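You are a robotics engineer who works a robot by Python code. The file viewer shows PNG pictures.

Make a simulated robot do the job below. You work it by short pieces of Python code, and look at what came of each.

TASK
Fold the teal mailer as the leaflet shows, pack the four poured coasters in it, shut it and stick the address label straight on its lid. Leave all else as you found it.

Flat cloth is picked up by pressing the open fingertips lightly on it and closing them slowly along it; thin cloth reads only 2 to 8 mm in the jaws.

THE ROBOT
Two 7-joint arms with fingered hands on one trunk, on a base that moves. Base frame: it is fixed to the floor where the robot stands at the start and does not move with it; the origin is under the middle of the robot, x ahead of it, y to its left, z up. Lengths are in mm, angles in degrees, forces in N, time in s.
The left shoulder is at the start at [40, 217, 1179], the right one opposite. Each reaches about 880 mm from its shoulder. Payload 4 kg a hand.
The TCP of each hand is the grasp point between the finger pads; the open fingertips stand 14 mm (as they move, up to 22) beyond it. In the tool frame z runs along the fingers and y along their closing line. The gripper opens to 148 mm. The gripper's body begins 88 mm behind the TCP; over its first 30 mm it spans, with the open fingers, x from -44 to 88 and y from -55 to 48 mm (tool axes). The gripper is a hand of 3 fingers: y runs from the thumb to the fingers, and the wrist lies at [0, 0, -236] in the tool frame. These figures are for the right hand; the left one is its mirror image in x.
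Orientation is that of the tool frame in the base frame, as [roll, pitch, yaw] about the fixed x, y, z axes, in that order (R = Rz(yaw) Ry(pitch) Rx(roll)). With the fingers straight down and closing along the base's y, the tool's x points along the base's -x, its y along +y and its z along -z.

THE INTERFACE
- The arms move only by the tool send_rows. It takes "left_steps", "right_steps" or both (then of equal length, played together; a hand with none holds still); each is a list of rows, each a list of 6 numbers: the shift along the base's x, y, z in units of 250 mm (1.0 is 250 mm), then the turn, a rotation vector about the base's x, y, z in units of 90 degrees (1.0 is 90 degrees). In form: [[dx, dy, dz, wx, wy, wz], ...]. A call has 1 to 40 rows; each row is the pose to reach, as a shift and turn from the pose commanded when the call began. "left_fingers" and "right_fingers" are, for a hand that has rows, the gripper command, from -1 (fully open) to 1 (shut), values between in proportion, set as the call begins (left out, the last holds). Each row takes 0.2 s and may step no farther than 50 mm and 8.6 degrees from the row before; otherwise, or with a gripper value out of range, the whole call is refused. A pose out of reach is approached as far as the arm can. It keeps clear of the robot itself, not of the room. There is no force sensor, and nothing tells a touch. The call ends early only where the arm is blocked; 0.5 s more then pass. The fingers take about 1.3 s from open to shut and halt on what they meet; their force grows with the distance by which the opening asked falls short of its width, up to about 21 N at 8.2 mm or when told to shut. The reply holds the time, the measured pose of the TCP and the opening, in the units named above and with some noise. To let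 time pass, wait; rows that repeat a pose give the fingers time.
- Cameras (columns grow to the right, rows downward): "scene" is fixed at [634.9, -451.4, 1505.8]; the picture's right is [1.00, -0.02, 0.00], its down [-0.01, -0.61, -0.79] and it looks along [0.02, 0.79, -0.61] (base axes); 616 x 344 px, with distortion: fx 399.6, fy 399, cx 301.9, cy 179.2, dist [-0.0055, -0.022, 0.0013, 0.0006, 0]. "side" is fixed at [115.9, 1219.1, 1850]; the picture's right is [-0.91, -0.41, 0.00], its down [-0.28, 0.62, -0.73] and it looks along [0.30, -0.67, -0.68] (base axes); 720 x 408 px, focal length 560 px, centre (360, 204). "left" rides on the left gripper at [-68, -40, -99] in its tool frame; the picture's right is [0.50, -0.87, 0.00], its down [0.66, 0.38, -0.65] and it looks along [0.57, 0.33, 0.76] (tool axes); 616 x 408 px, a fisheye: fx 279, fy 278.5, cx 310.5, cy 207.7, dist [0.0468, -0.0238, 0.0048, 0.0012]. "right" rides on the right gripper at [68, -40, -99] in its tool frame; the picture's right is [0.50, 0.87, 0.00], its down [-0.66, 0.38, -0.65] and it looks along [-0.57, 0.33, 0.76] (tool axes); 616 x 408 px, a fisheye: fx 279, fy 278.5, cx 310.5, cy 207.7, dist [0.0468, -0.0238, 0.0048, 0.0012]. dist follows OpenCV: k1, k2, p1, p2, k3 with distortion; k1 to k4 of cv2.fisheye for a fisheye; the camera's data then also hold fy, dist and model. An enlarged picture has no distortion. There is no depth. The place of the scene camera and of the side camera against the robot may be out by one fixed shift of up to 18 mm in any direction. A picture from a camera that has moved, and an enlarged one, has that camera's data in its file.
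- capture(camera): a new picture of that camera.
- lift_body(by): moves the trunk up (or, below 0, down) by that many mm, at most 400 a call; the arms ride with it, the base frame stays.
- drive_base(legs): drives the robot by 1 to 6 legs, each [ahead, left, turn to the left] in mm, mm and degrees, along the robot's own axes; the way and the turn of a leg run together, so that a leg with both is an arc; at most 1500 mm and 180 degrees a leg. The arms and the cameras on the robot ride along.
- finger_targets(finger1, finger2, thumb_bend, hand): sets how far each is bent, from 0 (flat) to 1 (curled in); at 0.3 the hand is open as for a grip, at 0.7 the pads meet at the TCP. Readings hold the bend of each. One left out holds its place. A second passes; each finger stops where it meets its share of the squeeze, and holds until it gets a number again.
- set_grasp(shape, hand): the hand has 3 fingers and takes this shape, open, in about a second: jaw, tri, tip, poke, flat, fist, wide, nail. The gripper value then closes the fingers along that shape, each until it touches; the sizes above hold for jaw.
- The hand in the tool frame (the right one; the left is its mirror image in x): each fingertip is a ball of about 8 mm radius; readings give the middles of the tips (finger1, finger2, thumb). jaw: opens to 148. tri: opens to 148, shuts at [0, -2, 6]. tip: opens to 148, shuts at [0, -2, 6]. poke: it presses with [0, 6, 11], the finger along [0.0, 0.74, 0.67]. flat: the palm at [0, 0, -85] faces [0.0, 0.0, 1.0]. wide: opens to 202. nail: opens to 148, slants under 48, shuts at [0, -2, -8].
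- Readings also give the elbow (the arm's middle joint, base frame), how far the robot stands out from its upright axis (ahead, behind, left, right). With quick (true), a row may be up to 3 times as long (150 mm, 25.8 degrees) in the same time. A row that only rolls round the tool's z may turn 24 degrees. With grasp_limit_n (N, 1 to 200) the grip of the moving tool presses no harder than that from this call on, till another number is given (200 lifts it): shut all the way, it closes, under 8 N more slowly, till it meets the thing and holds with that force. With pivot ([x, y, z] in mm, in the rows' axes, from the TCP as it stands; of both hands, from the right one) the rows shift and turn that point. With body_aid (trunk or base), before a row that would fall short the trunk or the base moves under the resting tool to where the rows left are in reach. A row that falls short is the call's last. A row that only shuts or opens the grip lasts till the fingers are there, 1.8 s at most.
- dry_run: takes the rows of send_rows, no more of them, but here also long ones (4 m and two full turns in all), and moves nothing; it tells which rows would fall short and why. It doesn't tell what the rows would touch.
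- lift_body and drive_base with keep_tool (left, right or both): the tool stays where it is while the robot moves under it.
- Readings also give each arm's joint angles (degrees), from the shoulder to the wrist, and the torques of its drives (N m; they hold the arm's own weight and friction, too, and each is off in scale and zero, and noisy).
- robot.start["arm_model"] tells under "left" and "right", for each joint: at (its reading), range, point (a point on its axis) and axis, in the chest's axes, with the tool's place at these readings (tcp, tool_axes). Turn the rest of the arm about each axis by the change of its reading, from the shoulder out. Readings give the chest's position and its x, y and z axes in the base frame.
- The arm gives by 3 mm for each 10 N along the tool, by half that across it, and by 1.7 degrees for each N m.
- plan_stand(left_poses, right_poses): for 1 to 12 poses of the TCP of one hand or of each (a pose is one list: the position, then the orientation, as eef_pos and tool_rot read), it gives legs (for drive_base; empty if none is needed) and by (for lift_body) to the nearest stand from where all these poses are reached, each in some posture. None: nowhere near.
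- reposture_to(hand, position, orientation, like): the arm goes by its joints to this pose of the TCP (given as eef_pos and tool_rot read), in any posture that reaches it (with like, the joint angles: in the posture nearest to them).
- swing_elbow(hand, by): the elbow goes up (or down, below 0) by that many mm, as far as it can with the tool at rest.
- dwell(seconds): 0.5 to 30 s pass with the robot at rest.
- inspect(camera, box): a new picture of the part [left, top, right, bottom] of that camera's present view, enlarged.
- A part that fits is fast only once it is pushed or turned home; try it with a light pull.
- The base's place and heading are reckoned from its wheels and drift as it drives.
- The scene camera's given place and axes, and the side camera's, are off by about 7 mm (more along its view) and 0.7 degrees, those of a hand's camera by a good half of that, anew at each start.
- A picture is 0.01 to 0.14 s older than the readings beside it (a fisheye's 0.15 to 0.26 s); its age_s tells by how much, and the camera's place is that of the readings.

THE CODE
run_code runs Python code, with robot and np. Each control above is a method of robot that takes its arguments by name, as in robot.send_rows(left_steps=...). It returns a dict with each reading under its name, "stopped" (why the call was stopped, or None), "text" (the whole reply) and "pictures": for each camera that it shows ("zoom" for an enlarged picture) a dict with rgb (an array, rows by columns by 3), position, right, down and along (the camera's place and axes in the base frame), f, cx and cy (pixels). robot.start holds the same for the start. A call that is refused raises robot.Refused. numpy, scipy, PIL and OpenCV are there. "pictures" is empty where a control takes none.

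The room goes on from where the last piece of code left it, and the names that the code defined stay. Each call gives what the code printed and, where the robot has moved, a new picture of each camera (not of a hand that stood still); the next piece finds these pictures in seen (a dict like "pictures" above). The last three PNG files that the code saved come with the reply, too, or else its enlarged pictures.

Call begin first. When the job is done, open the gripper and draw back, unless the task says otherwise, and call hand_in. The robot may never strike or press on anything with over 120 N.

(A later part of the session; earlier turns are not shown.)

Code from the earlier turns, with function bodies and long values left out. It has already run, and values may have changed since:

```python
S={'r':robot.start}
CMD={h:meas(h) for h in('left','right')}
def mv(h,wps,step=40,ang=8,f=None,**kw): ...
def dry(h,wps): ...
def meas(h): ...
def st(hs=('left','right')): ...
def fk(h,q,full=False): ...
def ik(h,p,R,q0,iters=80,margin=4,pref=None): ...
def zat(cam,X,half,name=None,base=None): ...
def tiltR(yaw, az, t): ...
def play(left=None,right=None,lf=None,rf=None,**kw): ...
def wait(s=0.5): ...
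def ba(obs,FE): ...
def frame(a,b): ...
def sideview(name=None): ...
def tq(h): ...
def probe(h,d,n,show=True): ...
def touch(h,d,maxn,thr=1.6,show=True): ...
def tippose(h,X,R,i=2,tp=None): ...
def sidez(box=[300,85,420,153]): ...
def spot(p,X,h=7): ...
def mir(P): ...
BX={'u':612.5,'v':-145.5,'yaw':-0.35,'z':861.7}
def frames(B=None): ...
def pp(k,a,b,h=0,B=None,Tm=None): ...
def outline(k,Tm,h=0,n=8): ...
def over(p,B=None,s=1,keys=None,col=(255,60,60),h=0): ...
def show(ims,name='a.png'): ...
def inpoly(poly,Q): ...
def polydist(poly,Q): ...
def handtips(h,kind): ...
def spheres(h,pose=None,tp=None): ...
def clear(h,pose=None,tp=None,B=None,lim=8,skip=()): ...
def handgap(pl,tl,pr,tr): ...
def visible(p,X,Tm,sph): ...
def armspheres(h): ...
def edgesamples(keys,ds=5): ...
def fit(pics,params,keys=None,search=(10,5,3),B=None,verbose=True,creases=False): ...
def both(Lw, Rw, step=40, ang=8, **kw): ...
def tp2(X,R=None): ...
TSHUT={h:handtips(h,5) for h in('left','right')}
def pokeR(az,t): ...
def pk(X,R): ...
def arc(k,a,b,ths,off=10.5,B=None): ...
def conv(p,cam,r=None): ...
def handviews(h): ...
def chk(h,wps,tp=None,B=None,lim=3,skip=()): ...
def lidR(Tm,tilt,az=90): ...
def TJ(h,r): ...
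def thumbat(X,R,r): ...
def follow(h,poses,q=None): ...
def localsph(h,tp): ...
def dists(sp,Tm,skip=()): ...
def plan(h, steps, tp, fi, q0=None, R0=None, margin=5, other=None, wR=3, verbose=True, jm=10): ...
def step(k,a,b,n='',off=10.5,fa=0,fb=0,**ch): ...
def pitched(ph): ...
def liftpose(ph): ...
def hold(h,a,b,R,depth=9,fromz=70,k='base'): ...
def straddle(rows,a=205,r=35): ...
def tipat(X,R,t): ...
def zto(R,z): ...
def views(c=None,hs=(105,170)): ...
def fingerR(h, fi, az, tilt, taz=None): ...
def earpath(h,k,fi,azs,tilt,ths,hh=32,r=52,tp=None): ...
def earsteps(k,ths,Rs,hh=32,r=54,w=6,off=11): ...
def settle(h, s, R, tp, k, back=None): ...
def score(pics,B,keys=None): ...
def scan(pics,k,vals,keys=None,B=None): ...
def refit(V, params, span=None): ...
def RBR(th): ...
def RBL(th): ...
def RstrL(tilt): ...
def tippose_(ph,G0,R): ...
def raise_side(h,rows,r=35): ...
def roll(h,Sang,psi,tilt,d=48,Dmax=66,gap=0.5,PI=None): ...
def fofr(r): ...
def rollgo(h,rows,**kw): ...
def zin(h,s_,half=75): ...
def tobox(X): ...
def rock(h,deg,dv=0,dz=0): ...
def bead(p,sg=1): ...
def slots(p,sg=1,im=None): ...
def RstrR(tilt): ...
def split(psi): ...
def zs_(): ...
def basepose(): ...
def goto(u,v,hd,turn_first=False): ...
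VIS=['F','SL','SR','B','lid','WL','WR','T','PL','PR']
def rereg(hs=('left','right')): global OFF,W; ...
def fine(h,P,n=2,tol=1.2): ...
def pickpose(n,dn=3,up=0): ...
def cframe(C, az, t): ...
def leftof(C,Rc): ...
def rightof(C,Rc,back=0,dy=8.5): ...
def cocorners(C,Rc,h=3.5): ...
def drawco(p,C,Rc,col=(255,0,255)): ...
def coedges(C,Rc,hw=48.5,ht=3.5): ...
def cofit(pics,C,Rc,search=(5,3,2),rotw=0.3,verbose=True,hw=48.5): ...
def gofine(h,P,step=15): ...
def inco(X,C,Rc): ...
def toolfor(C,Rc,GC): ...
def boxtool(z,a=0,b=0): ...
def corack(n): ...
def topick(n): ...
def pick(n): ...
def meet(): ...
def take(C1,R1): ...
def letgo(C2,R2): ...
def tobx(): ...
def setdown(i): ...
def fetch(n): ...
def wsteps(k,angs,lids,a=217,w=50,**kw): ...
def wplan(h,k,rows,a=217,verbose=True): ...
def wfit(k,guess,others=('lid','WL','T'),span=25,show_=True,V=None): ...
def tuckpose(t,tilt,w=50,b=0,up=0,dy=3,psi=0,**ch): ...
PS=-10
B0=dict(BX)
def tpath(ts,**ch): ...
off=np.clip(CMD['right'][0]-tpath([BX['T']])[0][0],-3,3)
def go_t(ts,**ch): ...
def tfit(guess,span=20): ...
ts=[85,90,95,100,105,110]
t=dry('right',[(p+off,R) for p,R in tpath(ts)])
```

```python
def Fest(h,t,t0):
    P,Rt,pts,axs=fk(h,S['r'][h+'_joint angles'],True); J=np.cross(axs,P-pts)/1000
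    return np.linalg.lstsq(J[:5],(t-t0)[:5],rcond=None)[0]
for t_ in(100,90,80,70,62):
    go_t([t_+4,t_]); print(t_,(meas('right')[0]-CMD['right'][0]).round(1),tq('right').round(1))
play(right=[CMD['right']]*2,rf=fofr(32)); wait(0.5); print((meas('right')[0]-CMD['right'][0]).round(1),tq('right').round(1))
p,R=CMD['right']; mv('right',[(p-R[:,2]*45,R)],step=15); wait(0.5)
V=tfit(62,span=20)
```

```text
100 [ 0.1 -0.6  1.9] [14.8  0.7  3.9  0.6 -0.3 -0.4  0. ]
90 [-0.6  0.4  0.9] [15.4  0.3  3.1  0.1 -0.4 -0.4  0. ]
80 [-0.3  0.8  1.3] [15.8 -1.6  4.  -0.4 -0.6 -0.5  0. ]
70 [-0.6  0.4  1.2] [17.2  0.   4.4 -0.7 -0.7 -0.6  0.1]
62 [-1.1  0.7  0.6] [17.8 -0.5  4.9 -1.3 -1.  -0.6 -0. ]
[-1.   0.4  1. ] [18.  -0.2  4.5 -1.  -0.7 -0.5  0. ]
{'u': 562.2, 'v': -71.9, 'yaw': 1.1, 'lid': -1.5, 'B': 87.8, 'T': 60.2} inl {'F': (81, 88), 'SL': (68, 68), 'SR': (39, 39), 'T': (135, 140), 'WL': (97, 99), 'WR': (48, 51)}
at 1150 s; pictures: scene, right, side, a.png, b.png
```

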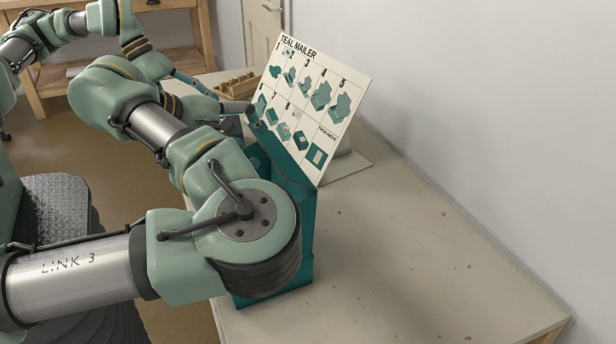

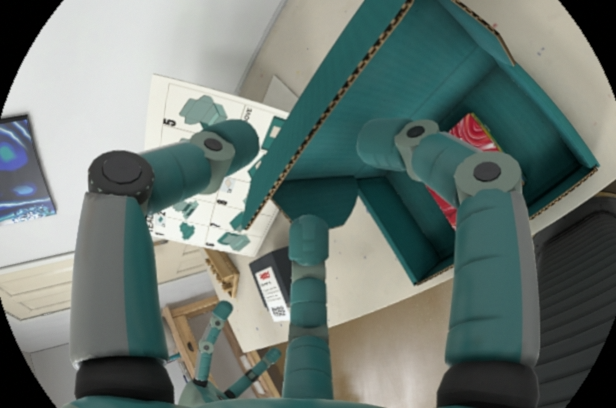

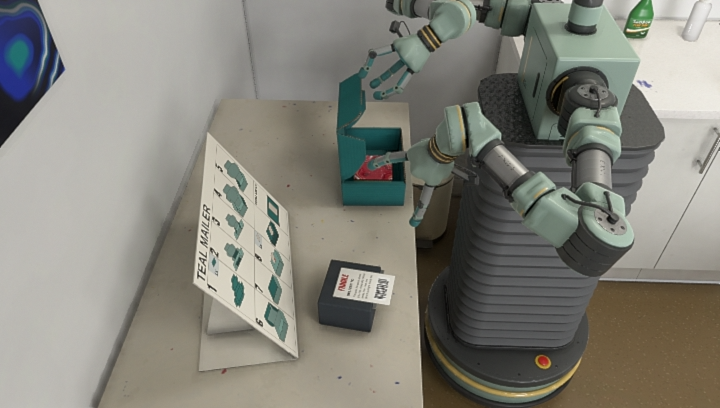

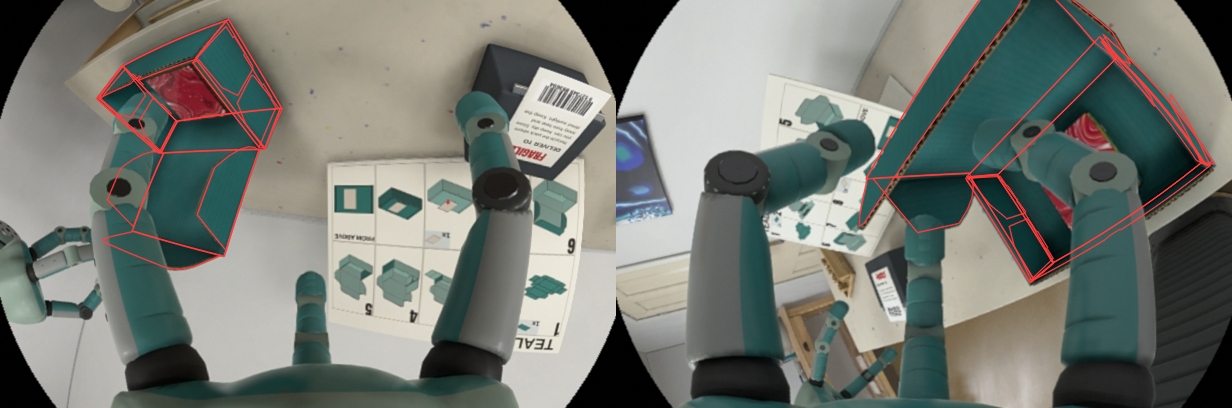

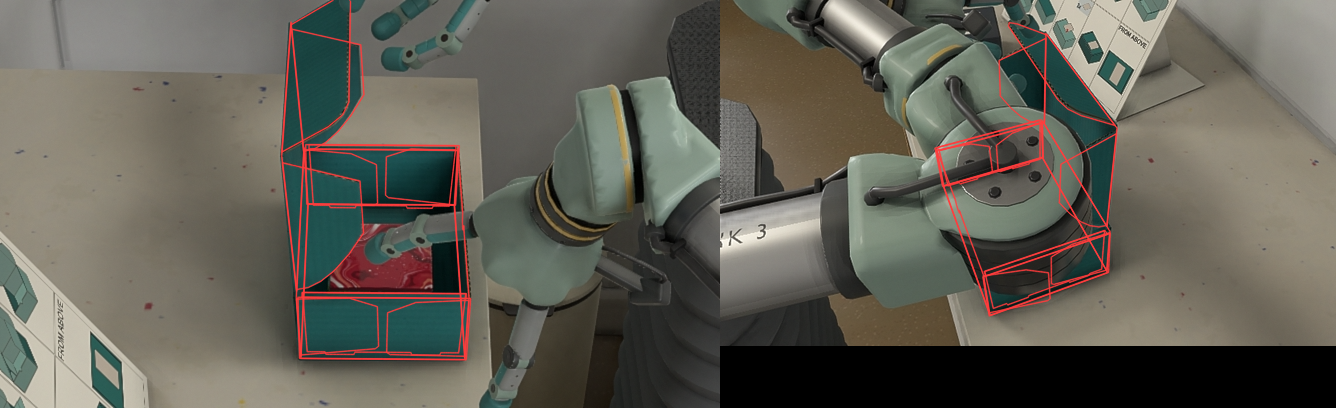

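```python
p,R=CMD['right']; w=[((520,-150,1160),tiltR(60,20,25)),((470,-230,1110),tiltR(0,45,15))]
print(chk('right',w,TJ('right',32),lim=15)); mv('right',w,step=30); play(left=[CMD['left']]*2,right=[CMD['right']]*2,lf=1,rf=1); wait(0.5); st()
def lidpose(l,s,b,R,B_=None,h='left',**ch):
    st_=step('lid',149.3+s,b,lid=l,B=B_ or BX['B'],**ch); return settle(h,st_,R,TSHUT[h],'lid'),st_['B']
def lidR(l): return tiltR(np.interp(l,[0,60],[-245,-200]),np.interp(l,[0,60],[-130,-95]),np.interp(l,[0,60],[22,20]))
q=np.array(S['r']['left_joint angles'],float); LW=[]
for l,B_,s in[(-1.5,87.8,128),(8,91,126),(18,93,122),(28,93,116),(38,93,108)]:
    P,Bb=lidpose(l,s,45,lidR(l),B_); q,*_=ik('left',P[0],P[1],q,iters=80,margin=8); LW.append(P)
    tb=(P[0]+TSHUT['left']@P[1].T-frames(Bb)['lid'][1])@frames(Bb)['lid'][0]
    print(l,P[0].round(),np.round(q).astype(int),round(np.linalg.norm(fk('left',q)[0]-P[0]),1),clear('left',P,TSHUT['left'],Bb,lim=8),tb.round().tolist())
P0=(LW[0][0]+[9,0,0],LW[0][1]); ap=[((600,130,1110),lidR(0)),(P0[0]+[3,70,40],P0[1]),P0]
print(chk('left',ap,TSHUT['left'],lim=15)); print(dry('left',ap+LW)[:300])
```

```text
{}
left [ 486.7  200.7 1071. ] [153.1 -14.3  18.6] err [-3.3  0.7  1. ] 0.4 gap 0.2 bend [0.71, 0.71, 0.71] J [ 88  81 -70 132 124 -87   3] elb [ 212  480 1204]
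   tips [[484.9, 195.1, 1066.2], [495.2, 198.8, 1069.3], [487.2, 204.6, 1064.3]]
right [ 469.1 -230.1 1110.9] [169.4  10.4 179.1] err [-0.9 -0.1  0.9] 0.2 gap 0.1 bend [0.71, 0.71, 0.7] J [ 108   45  -81  131  137 -105   32] elb [ 389 -549 1292]
   tips [[465.7, -225.8, 1104.6], [474.5, -226.5, 1107.0], [470.1, -234.4, 1104.6]]
-1.5 [ 673.  -23. 1066.] [  93   13  -77   48  153 -131  -68] 0.0 {'lid': ('1M', 0), 'T': ('1M', 0)} [[277.0, 48.0, -19.0], [279.0, 40.0, -22.0], [276.0, 47.0, -27.0]]
8 [ 637.  -24. 1068.] [  93   21  -77   67  151 -122  -56] 0.0 {'lid': ('1M', 0), 'T': ('1M', 0)} [[276.0, 48.0, -15.0], [277.0, 40.0, -20.0], [273.0, 47.0, -23.0]]
18 [ 606.  -24. 1060.] [  92   26  -78   81  147 -114  -46] 0.0 {'lid': ('1M', 0), 'T': ('1M', 0)} [[273.0, 47.0, -12.0], [272.0, 40.0, -17.0], [268.0, 48.0, -19.0]]
28 [ 587.  -24. 1047.] [  91   30  -79   89  142 -108  -38] 0.0 {'lid': ('1D!', 0), 'T': ('1M', 2)} [[268.0, 46.0, -10.0], [266.0, 40.0, -16.0], [262.0, 48.0, -16.0]]
38 [ 574.  -25. 1031.] [  90   32  -80   96  137 -102  -30] 0.0 {'lid': ('1D!', 0), 'T': ('1M', 7)} [[261.0, 46.0, -10.0], [257.0, 41.0, -16.0], [254.0, 49.0, -15.0]]
{'lid': ('1M', 8, [682.0, -23.0, 1066.0]), 'T': ('1M', 8, [682.0, -23.0, 1066.0])}
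left hand would fall short: row 1, 2 (row 1: joint 5 at its end (1 is at the shoulder); short by 5.0 mm and 3.0 degrees; another posture of the arm reaches the last pose; with body_aid the robot looks for a place from which the rows are in reach)
left fingertips at the last pose, as now bent (base f
at 1160 s; pictures: scene, right, left, side
```

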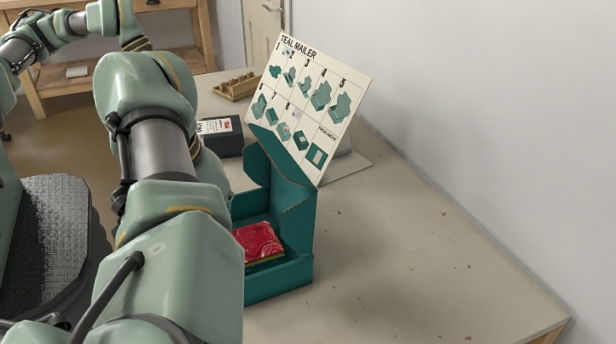

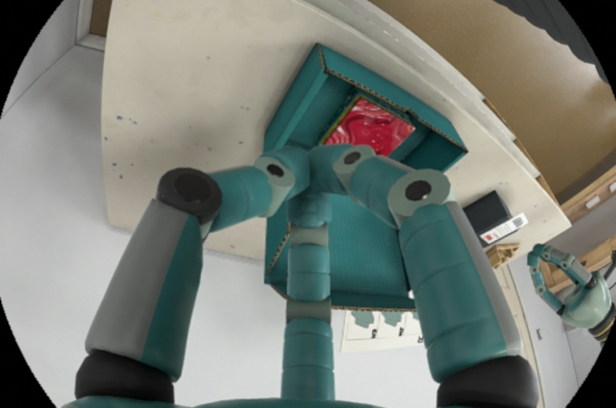

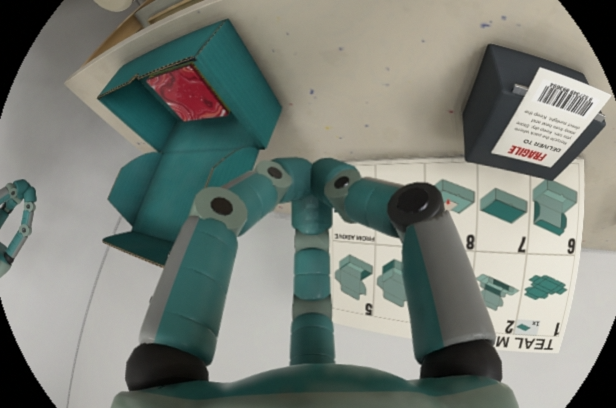

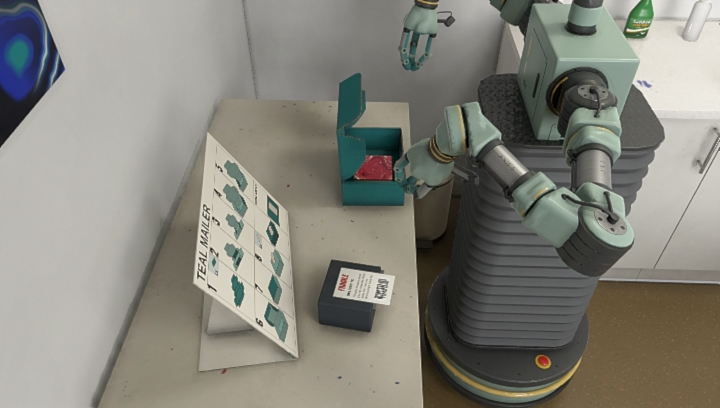

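```python
ap=[((590,130,1110),tiltR(-220,-90,10)),(P0[0]+[0,60,45],tiltR(-240,-110,10)),P0]
print(chk('left',ap,TSHUT['left'],lim=15)); t=dry('left',ap+LW); print(t[:300])
def lfit(guess,T=None,span=15,extra=('WL','WR','T'),V=None):
    V=V or views(); BX['lid']=guess
    if T is not None: BX['T']=T
    scan(V,'lid',np.arange(guess-span,guess+span,1.),keys=['lid','WL','WR']); scan(V,'T',np.arange(BX['T']-span,BX['T']+span,2.),keys=['T'])
    fit(V,['u','v','yaw','lid','B',*extra],keys=VIS,search=(5,3))
    show([over(V[0]),over(V[1])],'a.png'); show([over(V[2]),over(V[3])],'b.png'); return V
if 'every row' in t:
    mv('left',ap,step=25); mv('left',LW,step=10,ang=4); st('left'); BX['B']=92; V=lfit(38)
```

```text
{'lid': ('1M', 8, [682.0, -23.0, 1066.0]), 'T': ('1M', 8, [682.0, -23.0, 1066.0])}
every row is in reach
left fingertips at the last pose, as now bent (base frame): [[537.0, 185.0, 1025.0], [546.0, 183.0, 1028.0], [543.0, 193.0, 1024.0]]
left [ 572.6  -22.2 1032.5] [160.   -6.5 -35.5] err [-1.3  2.4  1.8] 0.3 gap 0.2 bend [0.71, 0.71, 0.71] J [  86   32  -73   97  137 -108  -25] elb [ 451  289 1184]
   tips [[566.8, -23.3, 1027.7], [576.2, -29.7, 1029.3], [575.7, -19.1, 1026.1]]
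{'u': 560.4, 'v': -69.2, 'yaw': 2.0, 'lid': 34.6, 'B': 94.4, 'WL': 91.7, 'WR': 86.6, 'T': 62.4} inl {'F': (53, 54), 'SL': (52, 53), 'SR': (39, 50), 'T': (93, 96), 'WL': (30, 30), 'WR': (25, 27)}
at 1168 s; pictures: scene, left, side, a.png, b.png
```

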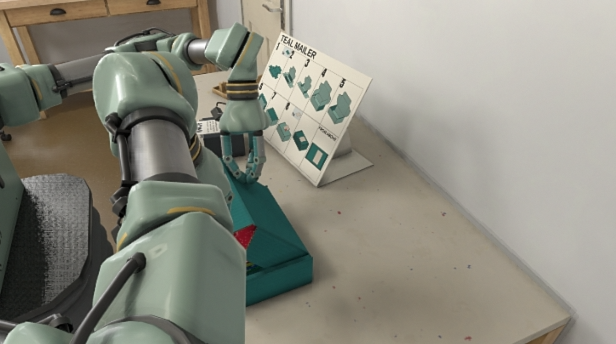

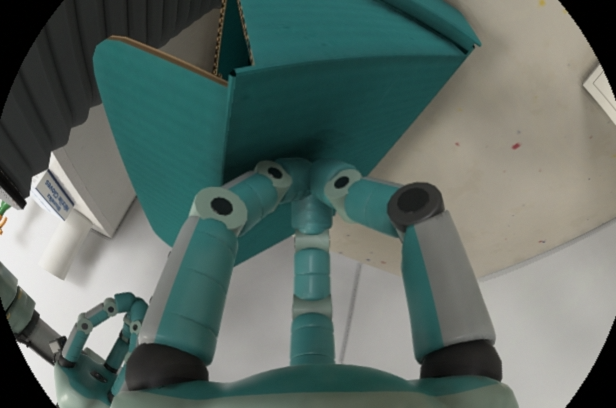

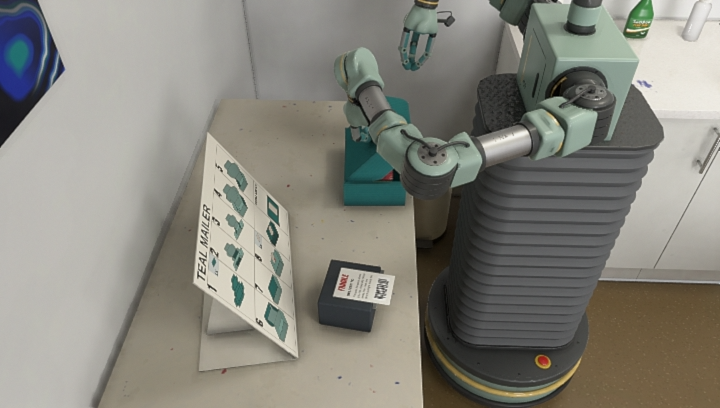

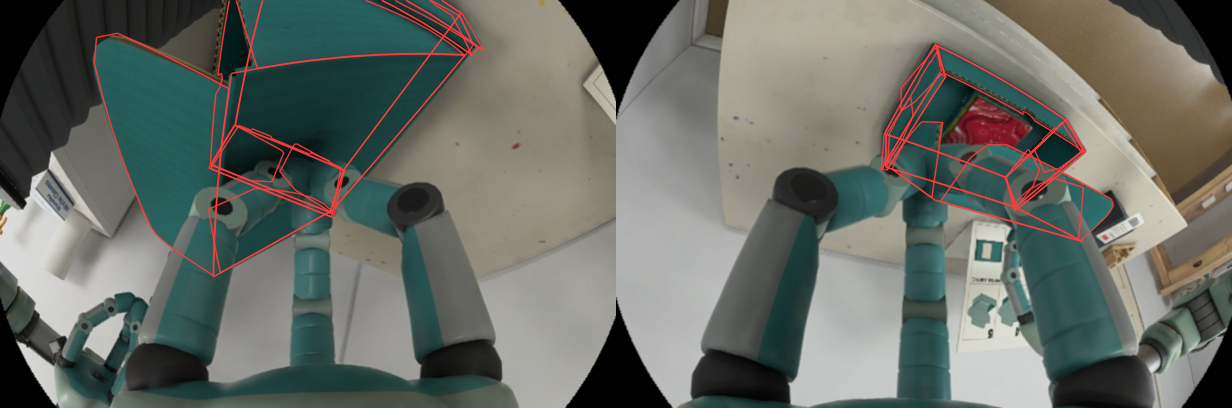

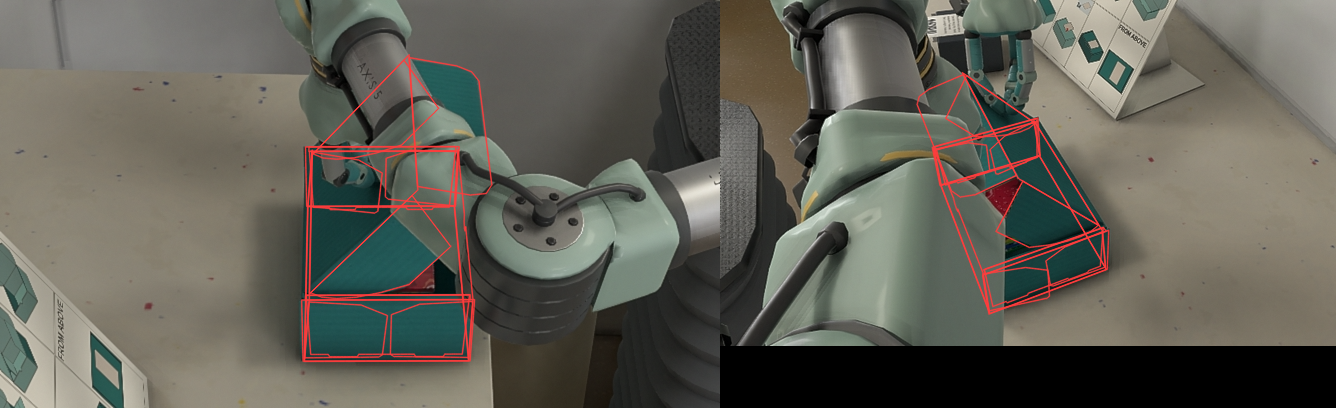

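```python
z1=zat('scene',pp('base',40,-112,73),40); z2=zat('side',pp('base',40,112,73),35)
z3=zat('left',pp('base',40,112,73),90); z4=zat('right',pp('base',30,-112,73),70)
show([z1,z2],'a.png'); show([z3,z4],'b.png')
```

```text
at 1168 s; pictures: a.png, b.png
```

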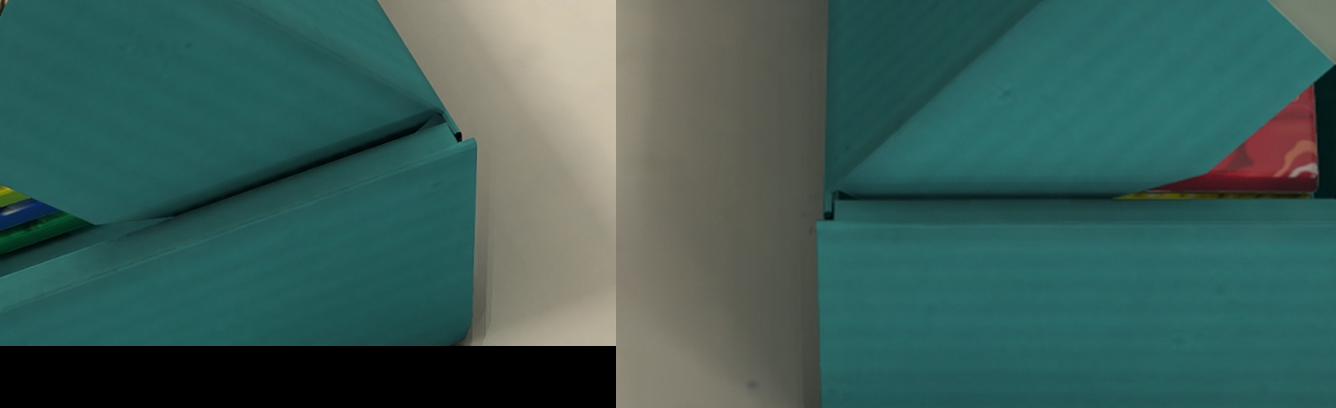

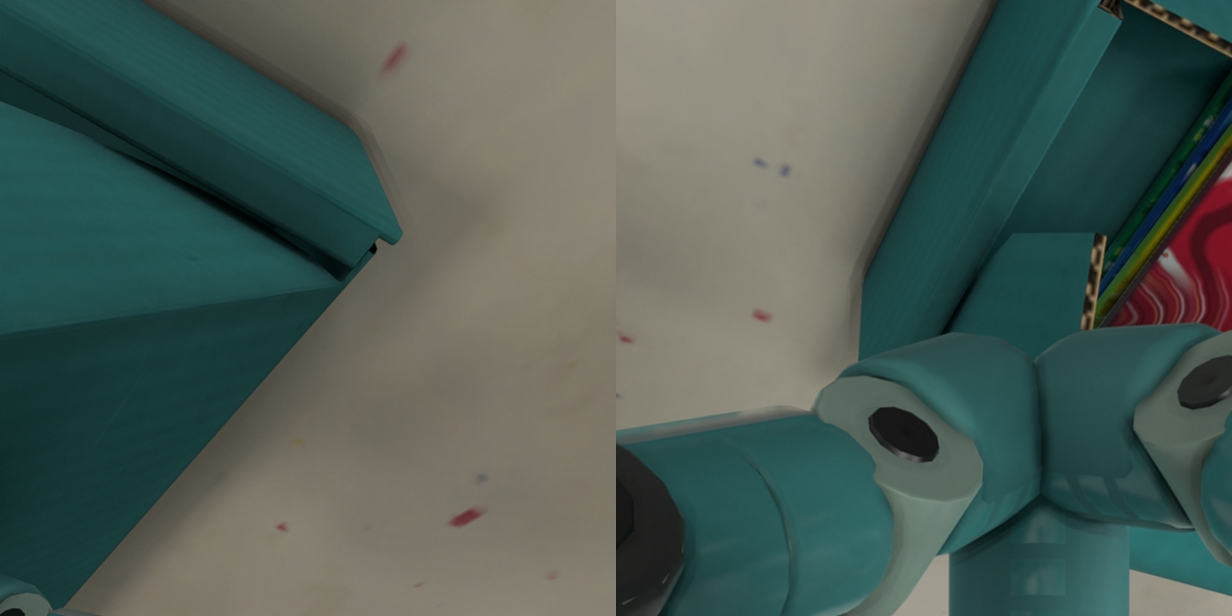

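```python
LW=[lidpose(l,s,45,lidR(l+4),94)[0] for l,s in[(38,104),(42,100),(46,96)]]
off=np.clip(CMD['left'][0]-meas('left')[0],-1,1)
mv('left',LW,step=5,ang=3); st('left'); V=lfit(45)
z1=zat('scene',pp('base',20,-112,73),45); z2=zat('side',pp('base',20,112,73),40); show([z1,z2],'c.png')
```

```text
left [ 564.5  -19.3 1012.3] [160.4  -5.8 -26.5] err [-0.8  2.7  0.4] 0.1 gap 0.2 bend [0.71, 0.71, 0.71] J [  84   34  -75  103  131 -103  -16] elb [ 446  301 1175]
   tips [[559.0, -21.2, 1007.5], [569.2, -26.0, 1009.0], [567.1, -15.6, 1005.9]]
{'u': 560.6, 'v': -69.9, 'yaw': 1.8, 'lid': 45.7, 'B': 94.0, 'WL': 90.7, 'WR': 86.2, 'T': 62.5} inl {'F': (27, 27), 'SL': (50, 50), 'SR': (44, 47), 'T': (100, 101), 'WL': (26, 26), 'WR': (20, 20)}
at 1170 s; pictures: scene, left, side, a.png, b.png, c.png
```

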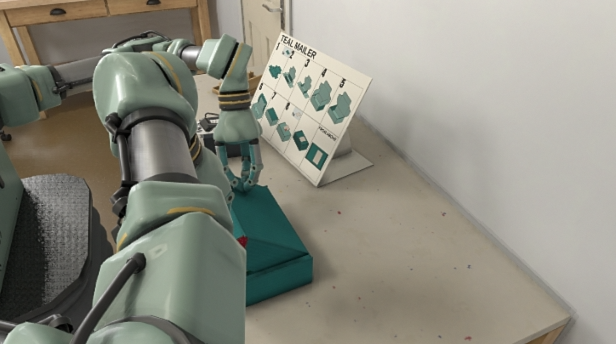

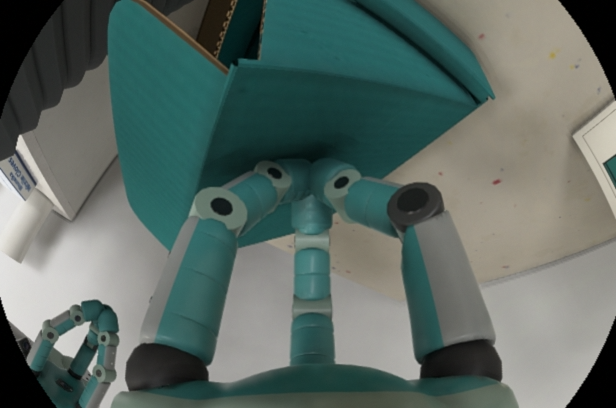

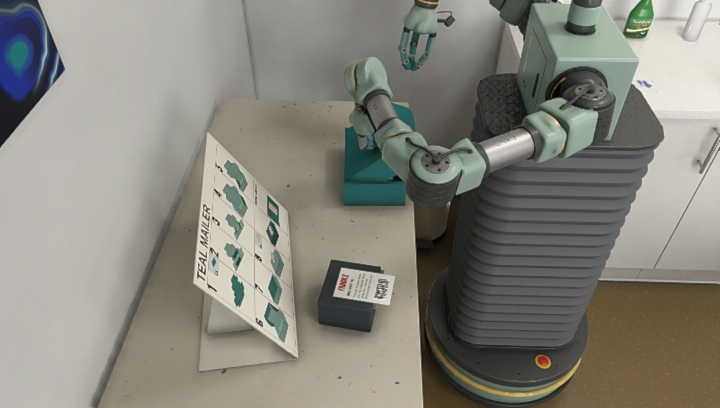

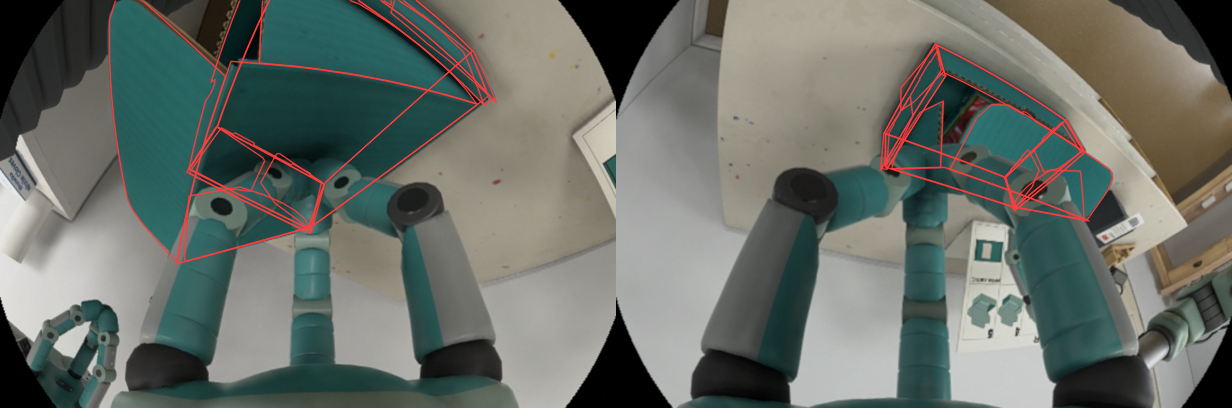

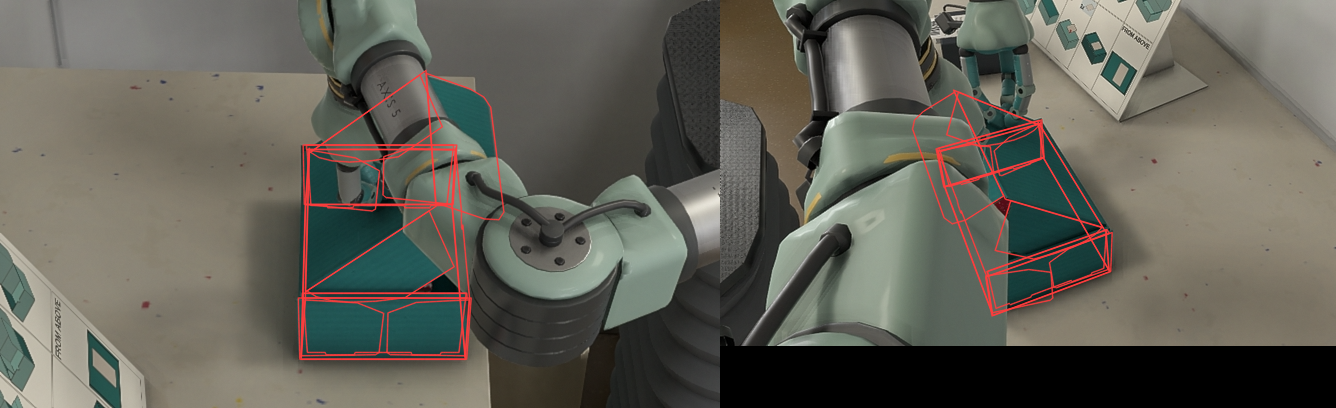

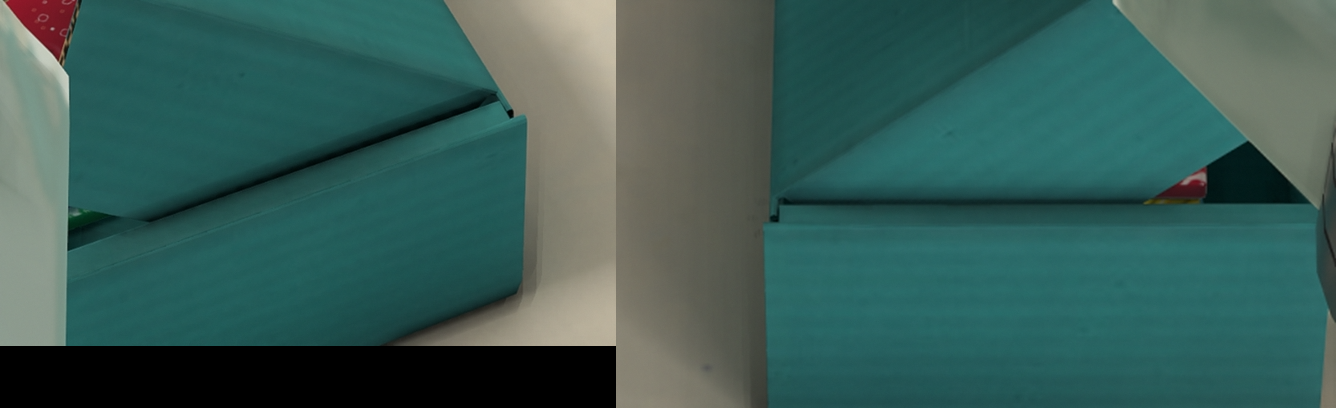

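```python
def tpush(t,phi,B_,w,ti,b=-12):
    s=step('T',298.5+w,b,lid=180-B_-phi,B=B_,T=t); R=tiltR(-25,15,ti); return settle('right',s,R,TSHUT['right'],'T'),s['B']
def lpush(phi,B_,s): return lidpose(180-B_-phi,s,45,lidR(90-phi),B_)[0]
def tipinfo(Bb): return tobox(pp('T',365.5,0,-1.25,B=Bb)).round(1)
rows=[(62,40,94,48,25,96),(70,39.5,93,48,28,92),(80,38.5,92,48,33,86),(90,37,90,48,38,80),(97,35,88,48,42,76),(102,33,87,48,45,72)]
q=np.array(S['r']['right_joint angles'],float); RWp=[];LWp=[]
for t,phi,B_,w,ti,s in rows:
    P,Bb=tpush(t,phi,B_,w,ti); Lp=lpush(phi,B_,s); q,*_=ik('right',P[0],P[1],q,iters=80,margin=8); RWp.append(P); LWp.append(Lp)
    print(t,P[0].round(),np.round(q).astype(int),round(np.linalg.norm(fk('right',q)[0]-P[0]),1),clear('right',P,TSHUT['right'],Bb,lim=15),handgap(Lp,TSHUT['left'],P,TSHUT['right']),'tip',tipinfo(Bb),Lp[0].round())
n=frames()['T'][0][:,2]; P0=(RWp[0][0]-n*10,RWp[0][1]); ap=[(P0[0]+[-15,-30,45],P0[1]),P0]
print(chk('right',ap,TSHUT['right'],lim=15)); print(dry('right',ap+RWp)[:200])
```

```text
62 [ 467.  -85. 1028.] [108  12 -98 133 106 -99  89] 0.0 {'T': ('tD!', 0)} (71, '1P', '2M') tip [-105.7    0.   144.8] [ 566.  -23. 1012.]
70 [ 469.  -85. 1020.] [ 107   11  -99  136  102 -101   93] 0.0 {'T': ('tD!', 0)} (73, '1P', '2M') tip [-101.    -0.   134.9] [ 569.  -23. 1009.]
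80 [ 472.  -85. 1009.] [ 106    9 -103  136   96 -102   97] 8.9 {'T': ('2D!', 0)} (76, '1P', '2M') tip [-94.   -0.  122.4] [ 574.  -22. 1004.]
90 [476. -85. 998.] [ 105    7 -106  136   90 -105  102] 17.0 {'T': ('2D!', 0)} (79, '1P', '2M') tip [-84.2   0.  110. ] [580. -22. 999.]
97 [481. -85. 988.] [ 102    6 -109  136   86 -109  106] 22.4 {'T': ('2D!', 0)} (80, '1P', '2M') tip [-75.9  -0.  100. ] [583. -22. 994.]
102 [483. -85. 980.] [  98    5 -110  136   84 -115  110] 25.8 {'T': ('2D!', 0)} (81, '1P', '2M') tip [-70.2  -0.   92.1] [586. -22. 990.]
{'T': ('tD!', 10, [463.0, -85.0, 1037.0])}
every row is in reach
right fingertips at the last pose, as now bent (base frame): [[478.0, 104.0, 975.0], [487.0, 102.0, 980.0], [483.0, 95.0, 973.0]]
at 1170 s; pictures: scene, side
```

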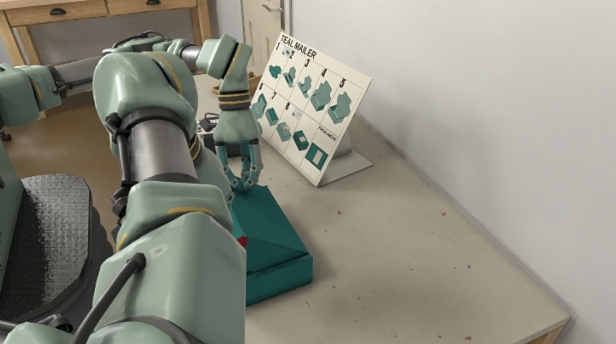

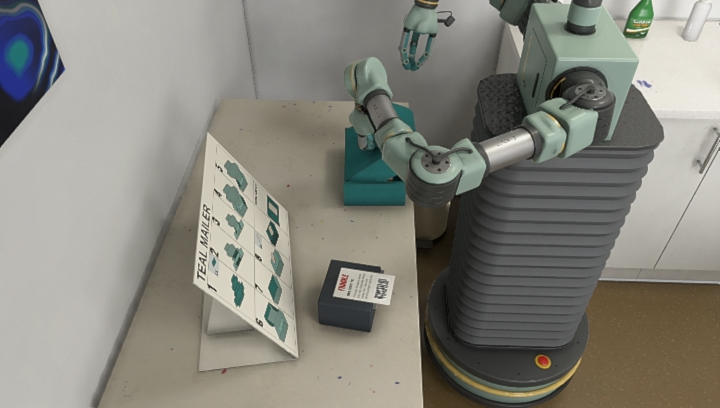

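```python
def tpush(t,phi,B_,w,ti,b=-12):
    s=step('T',298.5+w,b,lid=180-B_-phi,B=B_,T=t); R=tiltR(-25,3,ti); return settle('right',s,R,TSHUT['right'],'T'),s['B']
rows=[(62,40,94,48,15,96),(70,39.5,93,48,19,92),(80,38.5,92,48,24,86),(90,37,90,48,28,80),(97,35,88,48,32,76),(102,33,87,48,34,72)]
q=np.array(S['r']['right_joint angles'],float); RWp=[];LWp=[]
for t,phi,B_,w,ti,s in rows:
    P,Bb=tpush(t,phi,B_,w,ti); Lp=lpush(phi,B_,s); q,*_=ik('right',P[0],P[1],q,iters=80,margin=5); RWp.append(P); LWp.append(Lp)
    print(t,P[0].round(),np.round(q).astype(int),round(np.linalg.norm(fk('right',q)[0]-P[0]),1),clear('right',P,TSHUT['right'],Bb,lim=15),handgap(Lp,TSHUT['left'],P,TSHUT['right']))
P0=(RWp[0][0]-n*10,RWp[0][1]); ap=[(P0[0]+[-10,-30,45],P0[1]),P0]
t=dry('right',ap+RWp); print(t[:200])
if 'every row' in t:
    mv('right',ap,step=25); fine('right',P0); mv('right',RWp[:1],step=5)
    both(LWp[1:4],RWp[1:4],step=5,ang=3); st(); BX['B']=90; V=lfit(53,T=88)
```

```text
62 [ 468.  -85. 1028.] [109  11 -97 124 119 -98  78] 0.0 {'T': ('2D!', 0)} (63, '1P', '2P')
70 [ 469.  -85. 1020.] [109  10 -99 127 114 -99  83] 0.0 {'T': ('2D!', 0)} (64, '1P', '2P')
80 [ 472.  -85. 1010.] [ 109    8 -102  130  108 -100   89] 0.0 {'T': ('2D!', 0)} (67, '1P', '2P')
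90 [477. -85. 999.] [ 108    7 -105  132  103 -101   94] 0.0 {'T': ('2D!', 0)} (68, '1P', '2P')
97 [481. -84. 989.] [ 107    5 -108  134   98 -104  100] 0.0 {'T': ('2D!', 0)} (69, '1P', '2P')
102 [483. -84. 981.] [ 106    4 -110  134   95 -105  103] 0.0 {'lid': ('2M', 14), 'T': ('2D!', 0)} (69, '1P', '2P')
every row is in reach
right fingertips at the last pose, as now bent (base frame): [[478.0, 104.0, 975.0], [486.0, 103.0, 979.0], [482.0, 95.0, 975.0]]
left [580.  -20.3 999.5] [160.3  -5.5 -24.4] err [0.3 1.9 0.7] 0.2 gap 0.2 bend [0.71, 0.71, 0.71] J [  83   33  -75  100  129 -102  -17] elb [ 446  296 1166]
   tips [[574.5, -22.4, 994.7], [584.9, -26.9, 996.2], [582.4, -16.6, 993.1]]
right [476.1 -84.2 999.8] [166.2  24.2 151.9] err [-0.5  0.3  0.9] 0.4 gap 0.1 bend [0.71, 0.71, 0.7] J [ 108    7 -104  133  103 -102   95] elb [ 478 -324 1305]
   tips [[475.6, -78.9, 992.1], [483.3, -83.6, 997.5], [476.7, -89.0, 993.8]]
{'u': 559.4, 'v': -69.7, 'yaw': 2.4, 'lid': 34.1, 'B': 92.6, 'WL': 89.9, 'WR': 86.2, 'T': 100.2} inl {'F': (59, 62), 'SL': (29, 29), 'SR': (48, 48), 'T': (54, 55), 'WL': (23, 24), 'WR': (25, 28)}
at 1176 s; pictures: scene, right, left, side, a.png, b.png
```

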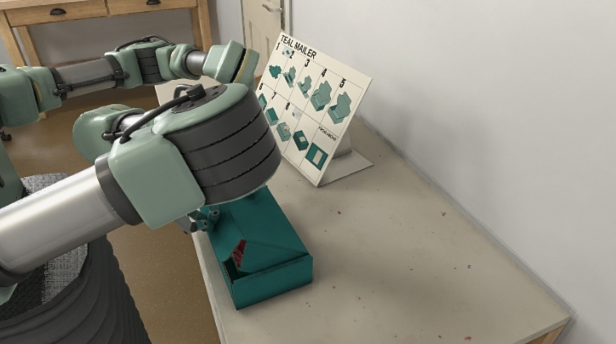

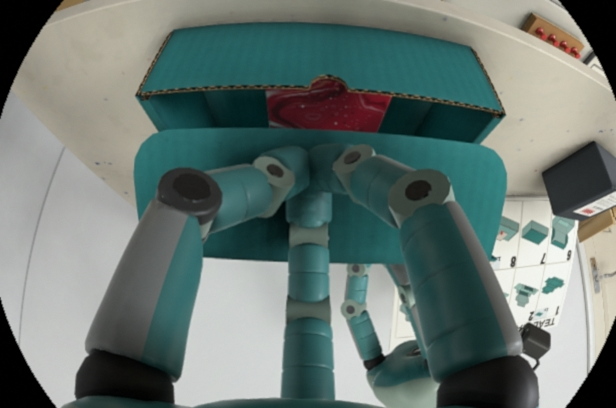

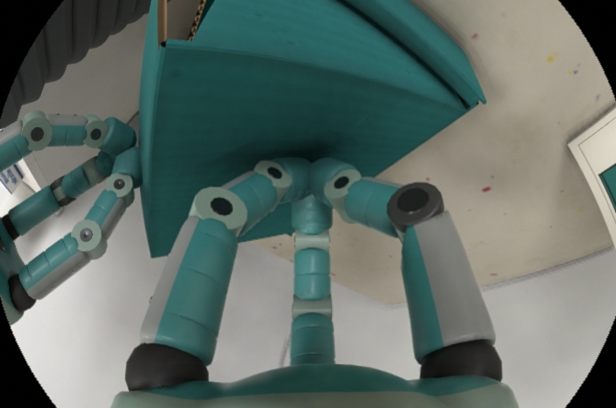

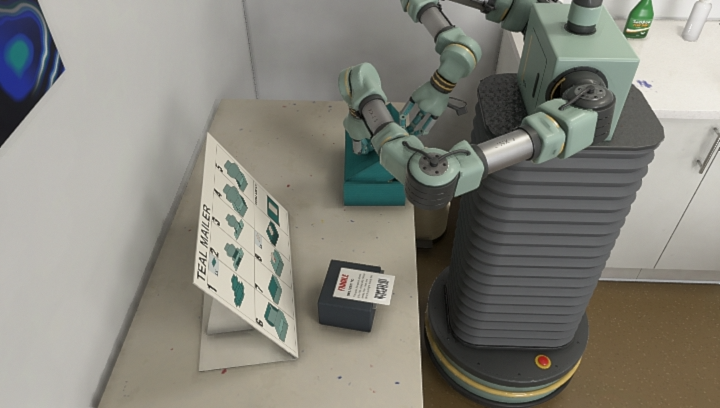

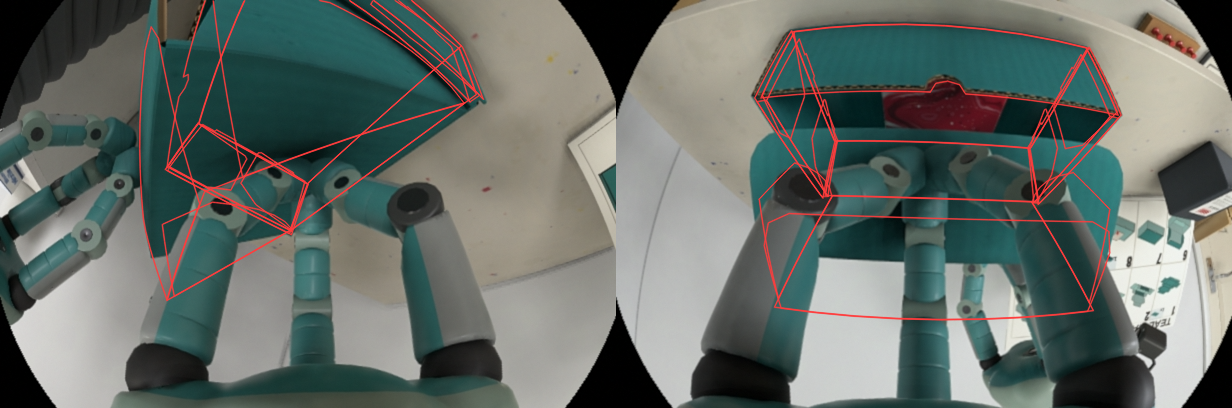

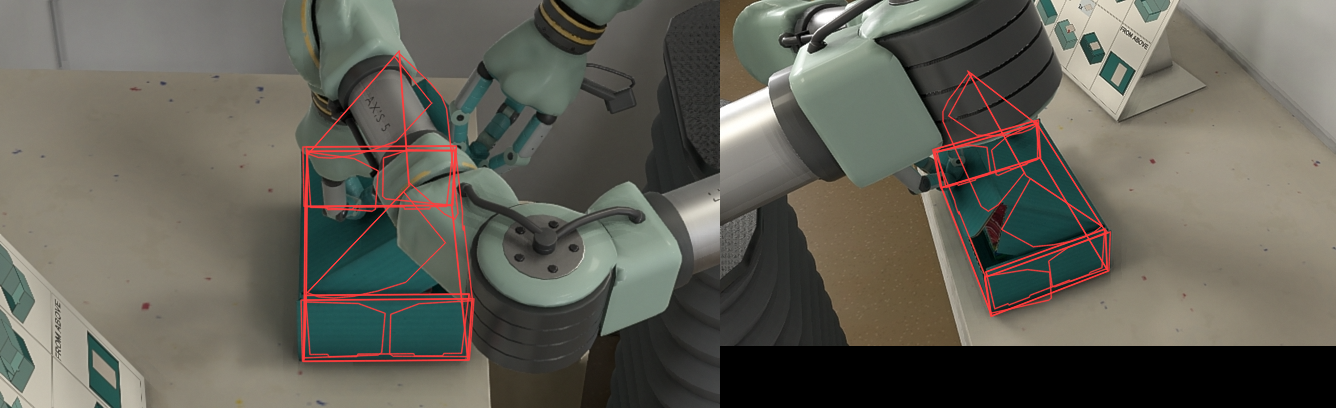

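```python
def lfit2(V,lid,T,B_,span=5,base=None):
    if base: BX.update(base)
    best=None
    for l in np.arange(lid-span,lid+span+.1,1.5):
        for t in np.arange(T-8,T+8.1,4):
            Bb=dict(BX,lid=float(l),T=float(t),B=B_); s=score(V[:2],Bb,['lid','T','WL','WR'])
            if best is None or s>best[0]: best=(s,Bb)
    BX.update(best[1]); print(BX['lid'],BX['T'])
    fit(V,['u','v','yaw','lid','B','T'],keys=VIS,search=(4,3,2))
    print('phi',round(180-BX['B']-BX['lid'],1),'tip',tipinfo(BX),'F top',tobox(pp('F',-149.5,30,1.25)).round(1))
    show([over(V[0]),over(V[1])],'a.png'); show([over(V[2]),over(V[3])],'b.png')
lfit2(V,52,88,92,base=dict(u=560.6,v=-69.9,yaw=1.8))
```

```text
51.5 88.0
{'u': 559.3, 'v': -70.1, 'yaw': 2.1, 'lid': 52.0, 'B': 91.6, 'T': 88.5} inl {'F': (47, 47), 'SL': (23, 23), 'SR': (26, 26), 'T': (116, 116), 'WL': (7, 7), 'WR': (16, 16)}
phi 36.5 tip [-88.    0.  109.6] F top [-74.9  30.   73.2]
at 1176 s; pictures: a.png, b.png
```

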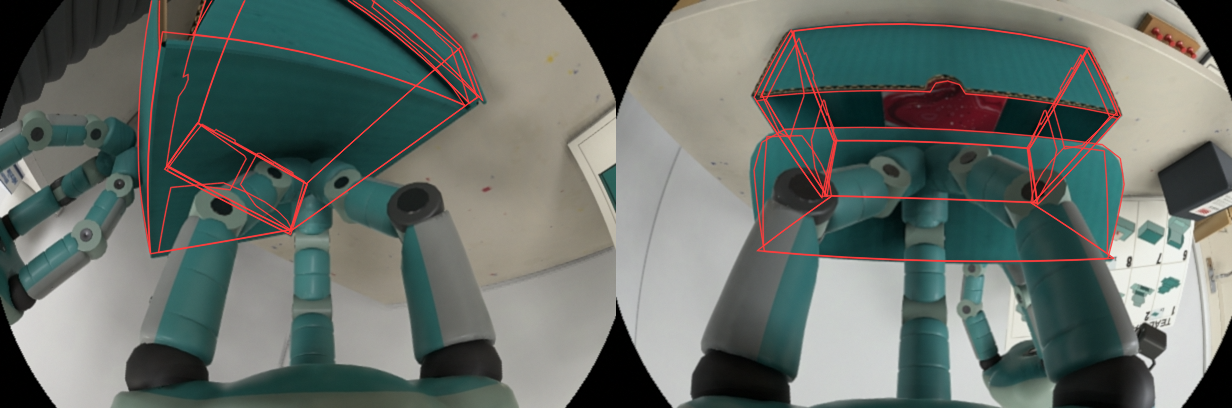

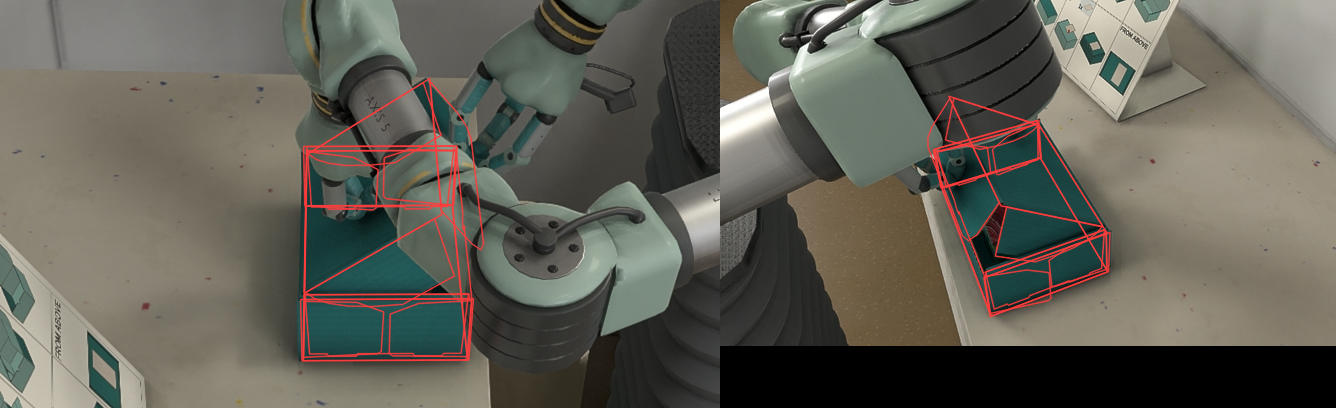

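```python
def sync2(rows,step=4):
    Rp=[];Lp=[]
    for t,phi,B_,w,ti,s in rows:
        P,Bb=tpush(t,phi,B_,w,ti); Rp.append(P); Lp.append(lpush(phi,B_,s)); print(t,phi,P[0].round(),clear('right',P,TSHUT['right'],Bb,lim=12),'tip',tipinfo(Bb))
    both(Lp,Rp,step=step,ang=3); st()
sync2([(95,35,91,48,31,78),(100,33.5,90,48,33,76),(104,32,89.5,47,34,74)])
V=views(); lfit2(V,58,103,90)
```

```text
95 35 [475. -85. 990.] {'T': ('2D!', 0)} tip [-81.8   0.  101.2]
100 33.5 [477. -85. 983.] {'T': ('2D!', 0)} tip [-76.    0.   94.4]
104 32 [480. -85. 978.] {'T': ('2D!', 0)} tip [-71.5   0.   88.7]
left [579.7 -20.5 990.3] [160.3  -5.  -20.6] err [1.1 1.8 0.2] 0.4 gap 0.2 bend [0.71, 0.71, 0.71] J [  82   33  -76  101  126 -101  -14] elb [ 445  297 1161]
   tips [[574.3, -23.0, 985.6], [585.0, -26.8, 986.9], [581.8, -16.6, 983.9]]
right [478.4 -85.2 978.3] [162.6  29.4 150.2] err [-1.3 -0.1  0.2] 0.3 gap 0.1 bend [0.71, 0.71, 0.7] J [ 107    3 -110  136   95 -106  105] elb [ 478 -303 1296]
   tips [[478.7, -79.9, 970.6], [485.8, -84.6, 976.8], [479.6, -90.0, 972.3]]
59.0 107.0
{'u': 562.8, 'v': -69.9, 'yaw': 2.3, 'lid': 55.2, 'B': 93.7, 'T': 104.5} inl {'F': (47, 47), 'SL': (21, 21), 'SR': (7, 7), 'T': (55, 55), 'WL': (9, 9), 'WR': (22, 22)}
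phi 31.2 tip [-76.5  -0.   86.3] F top [-74.9  30.   73.2]
at 1177 s; pictures: scene, right, left, side, a.png, b.png
```

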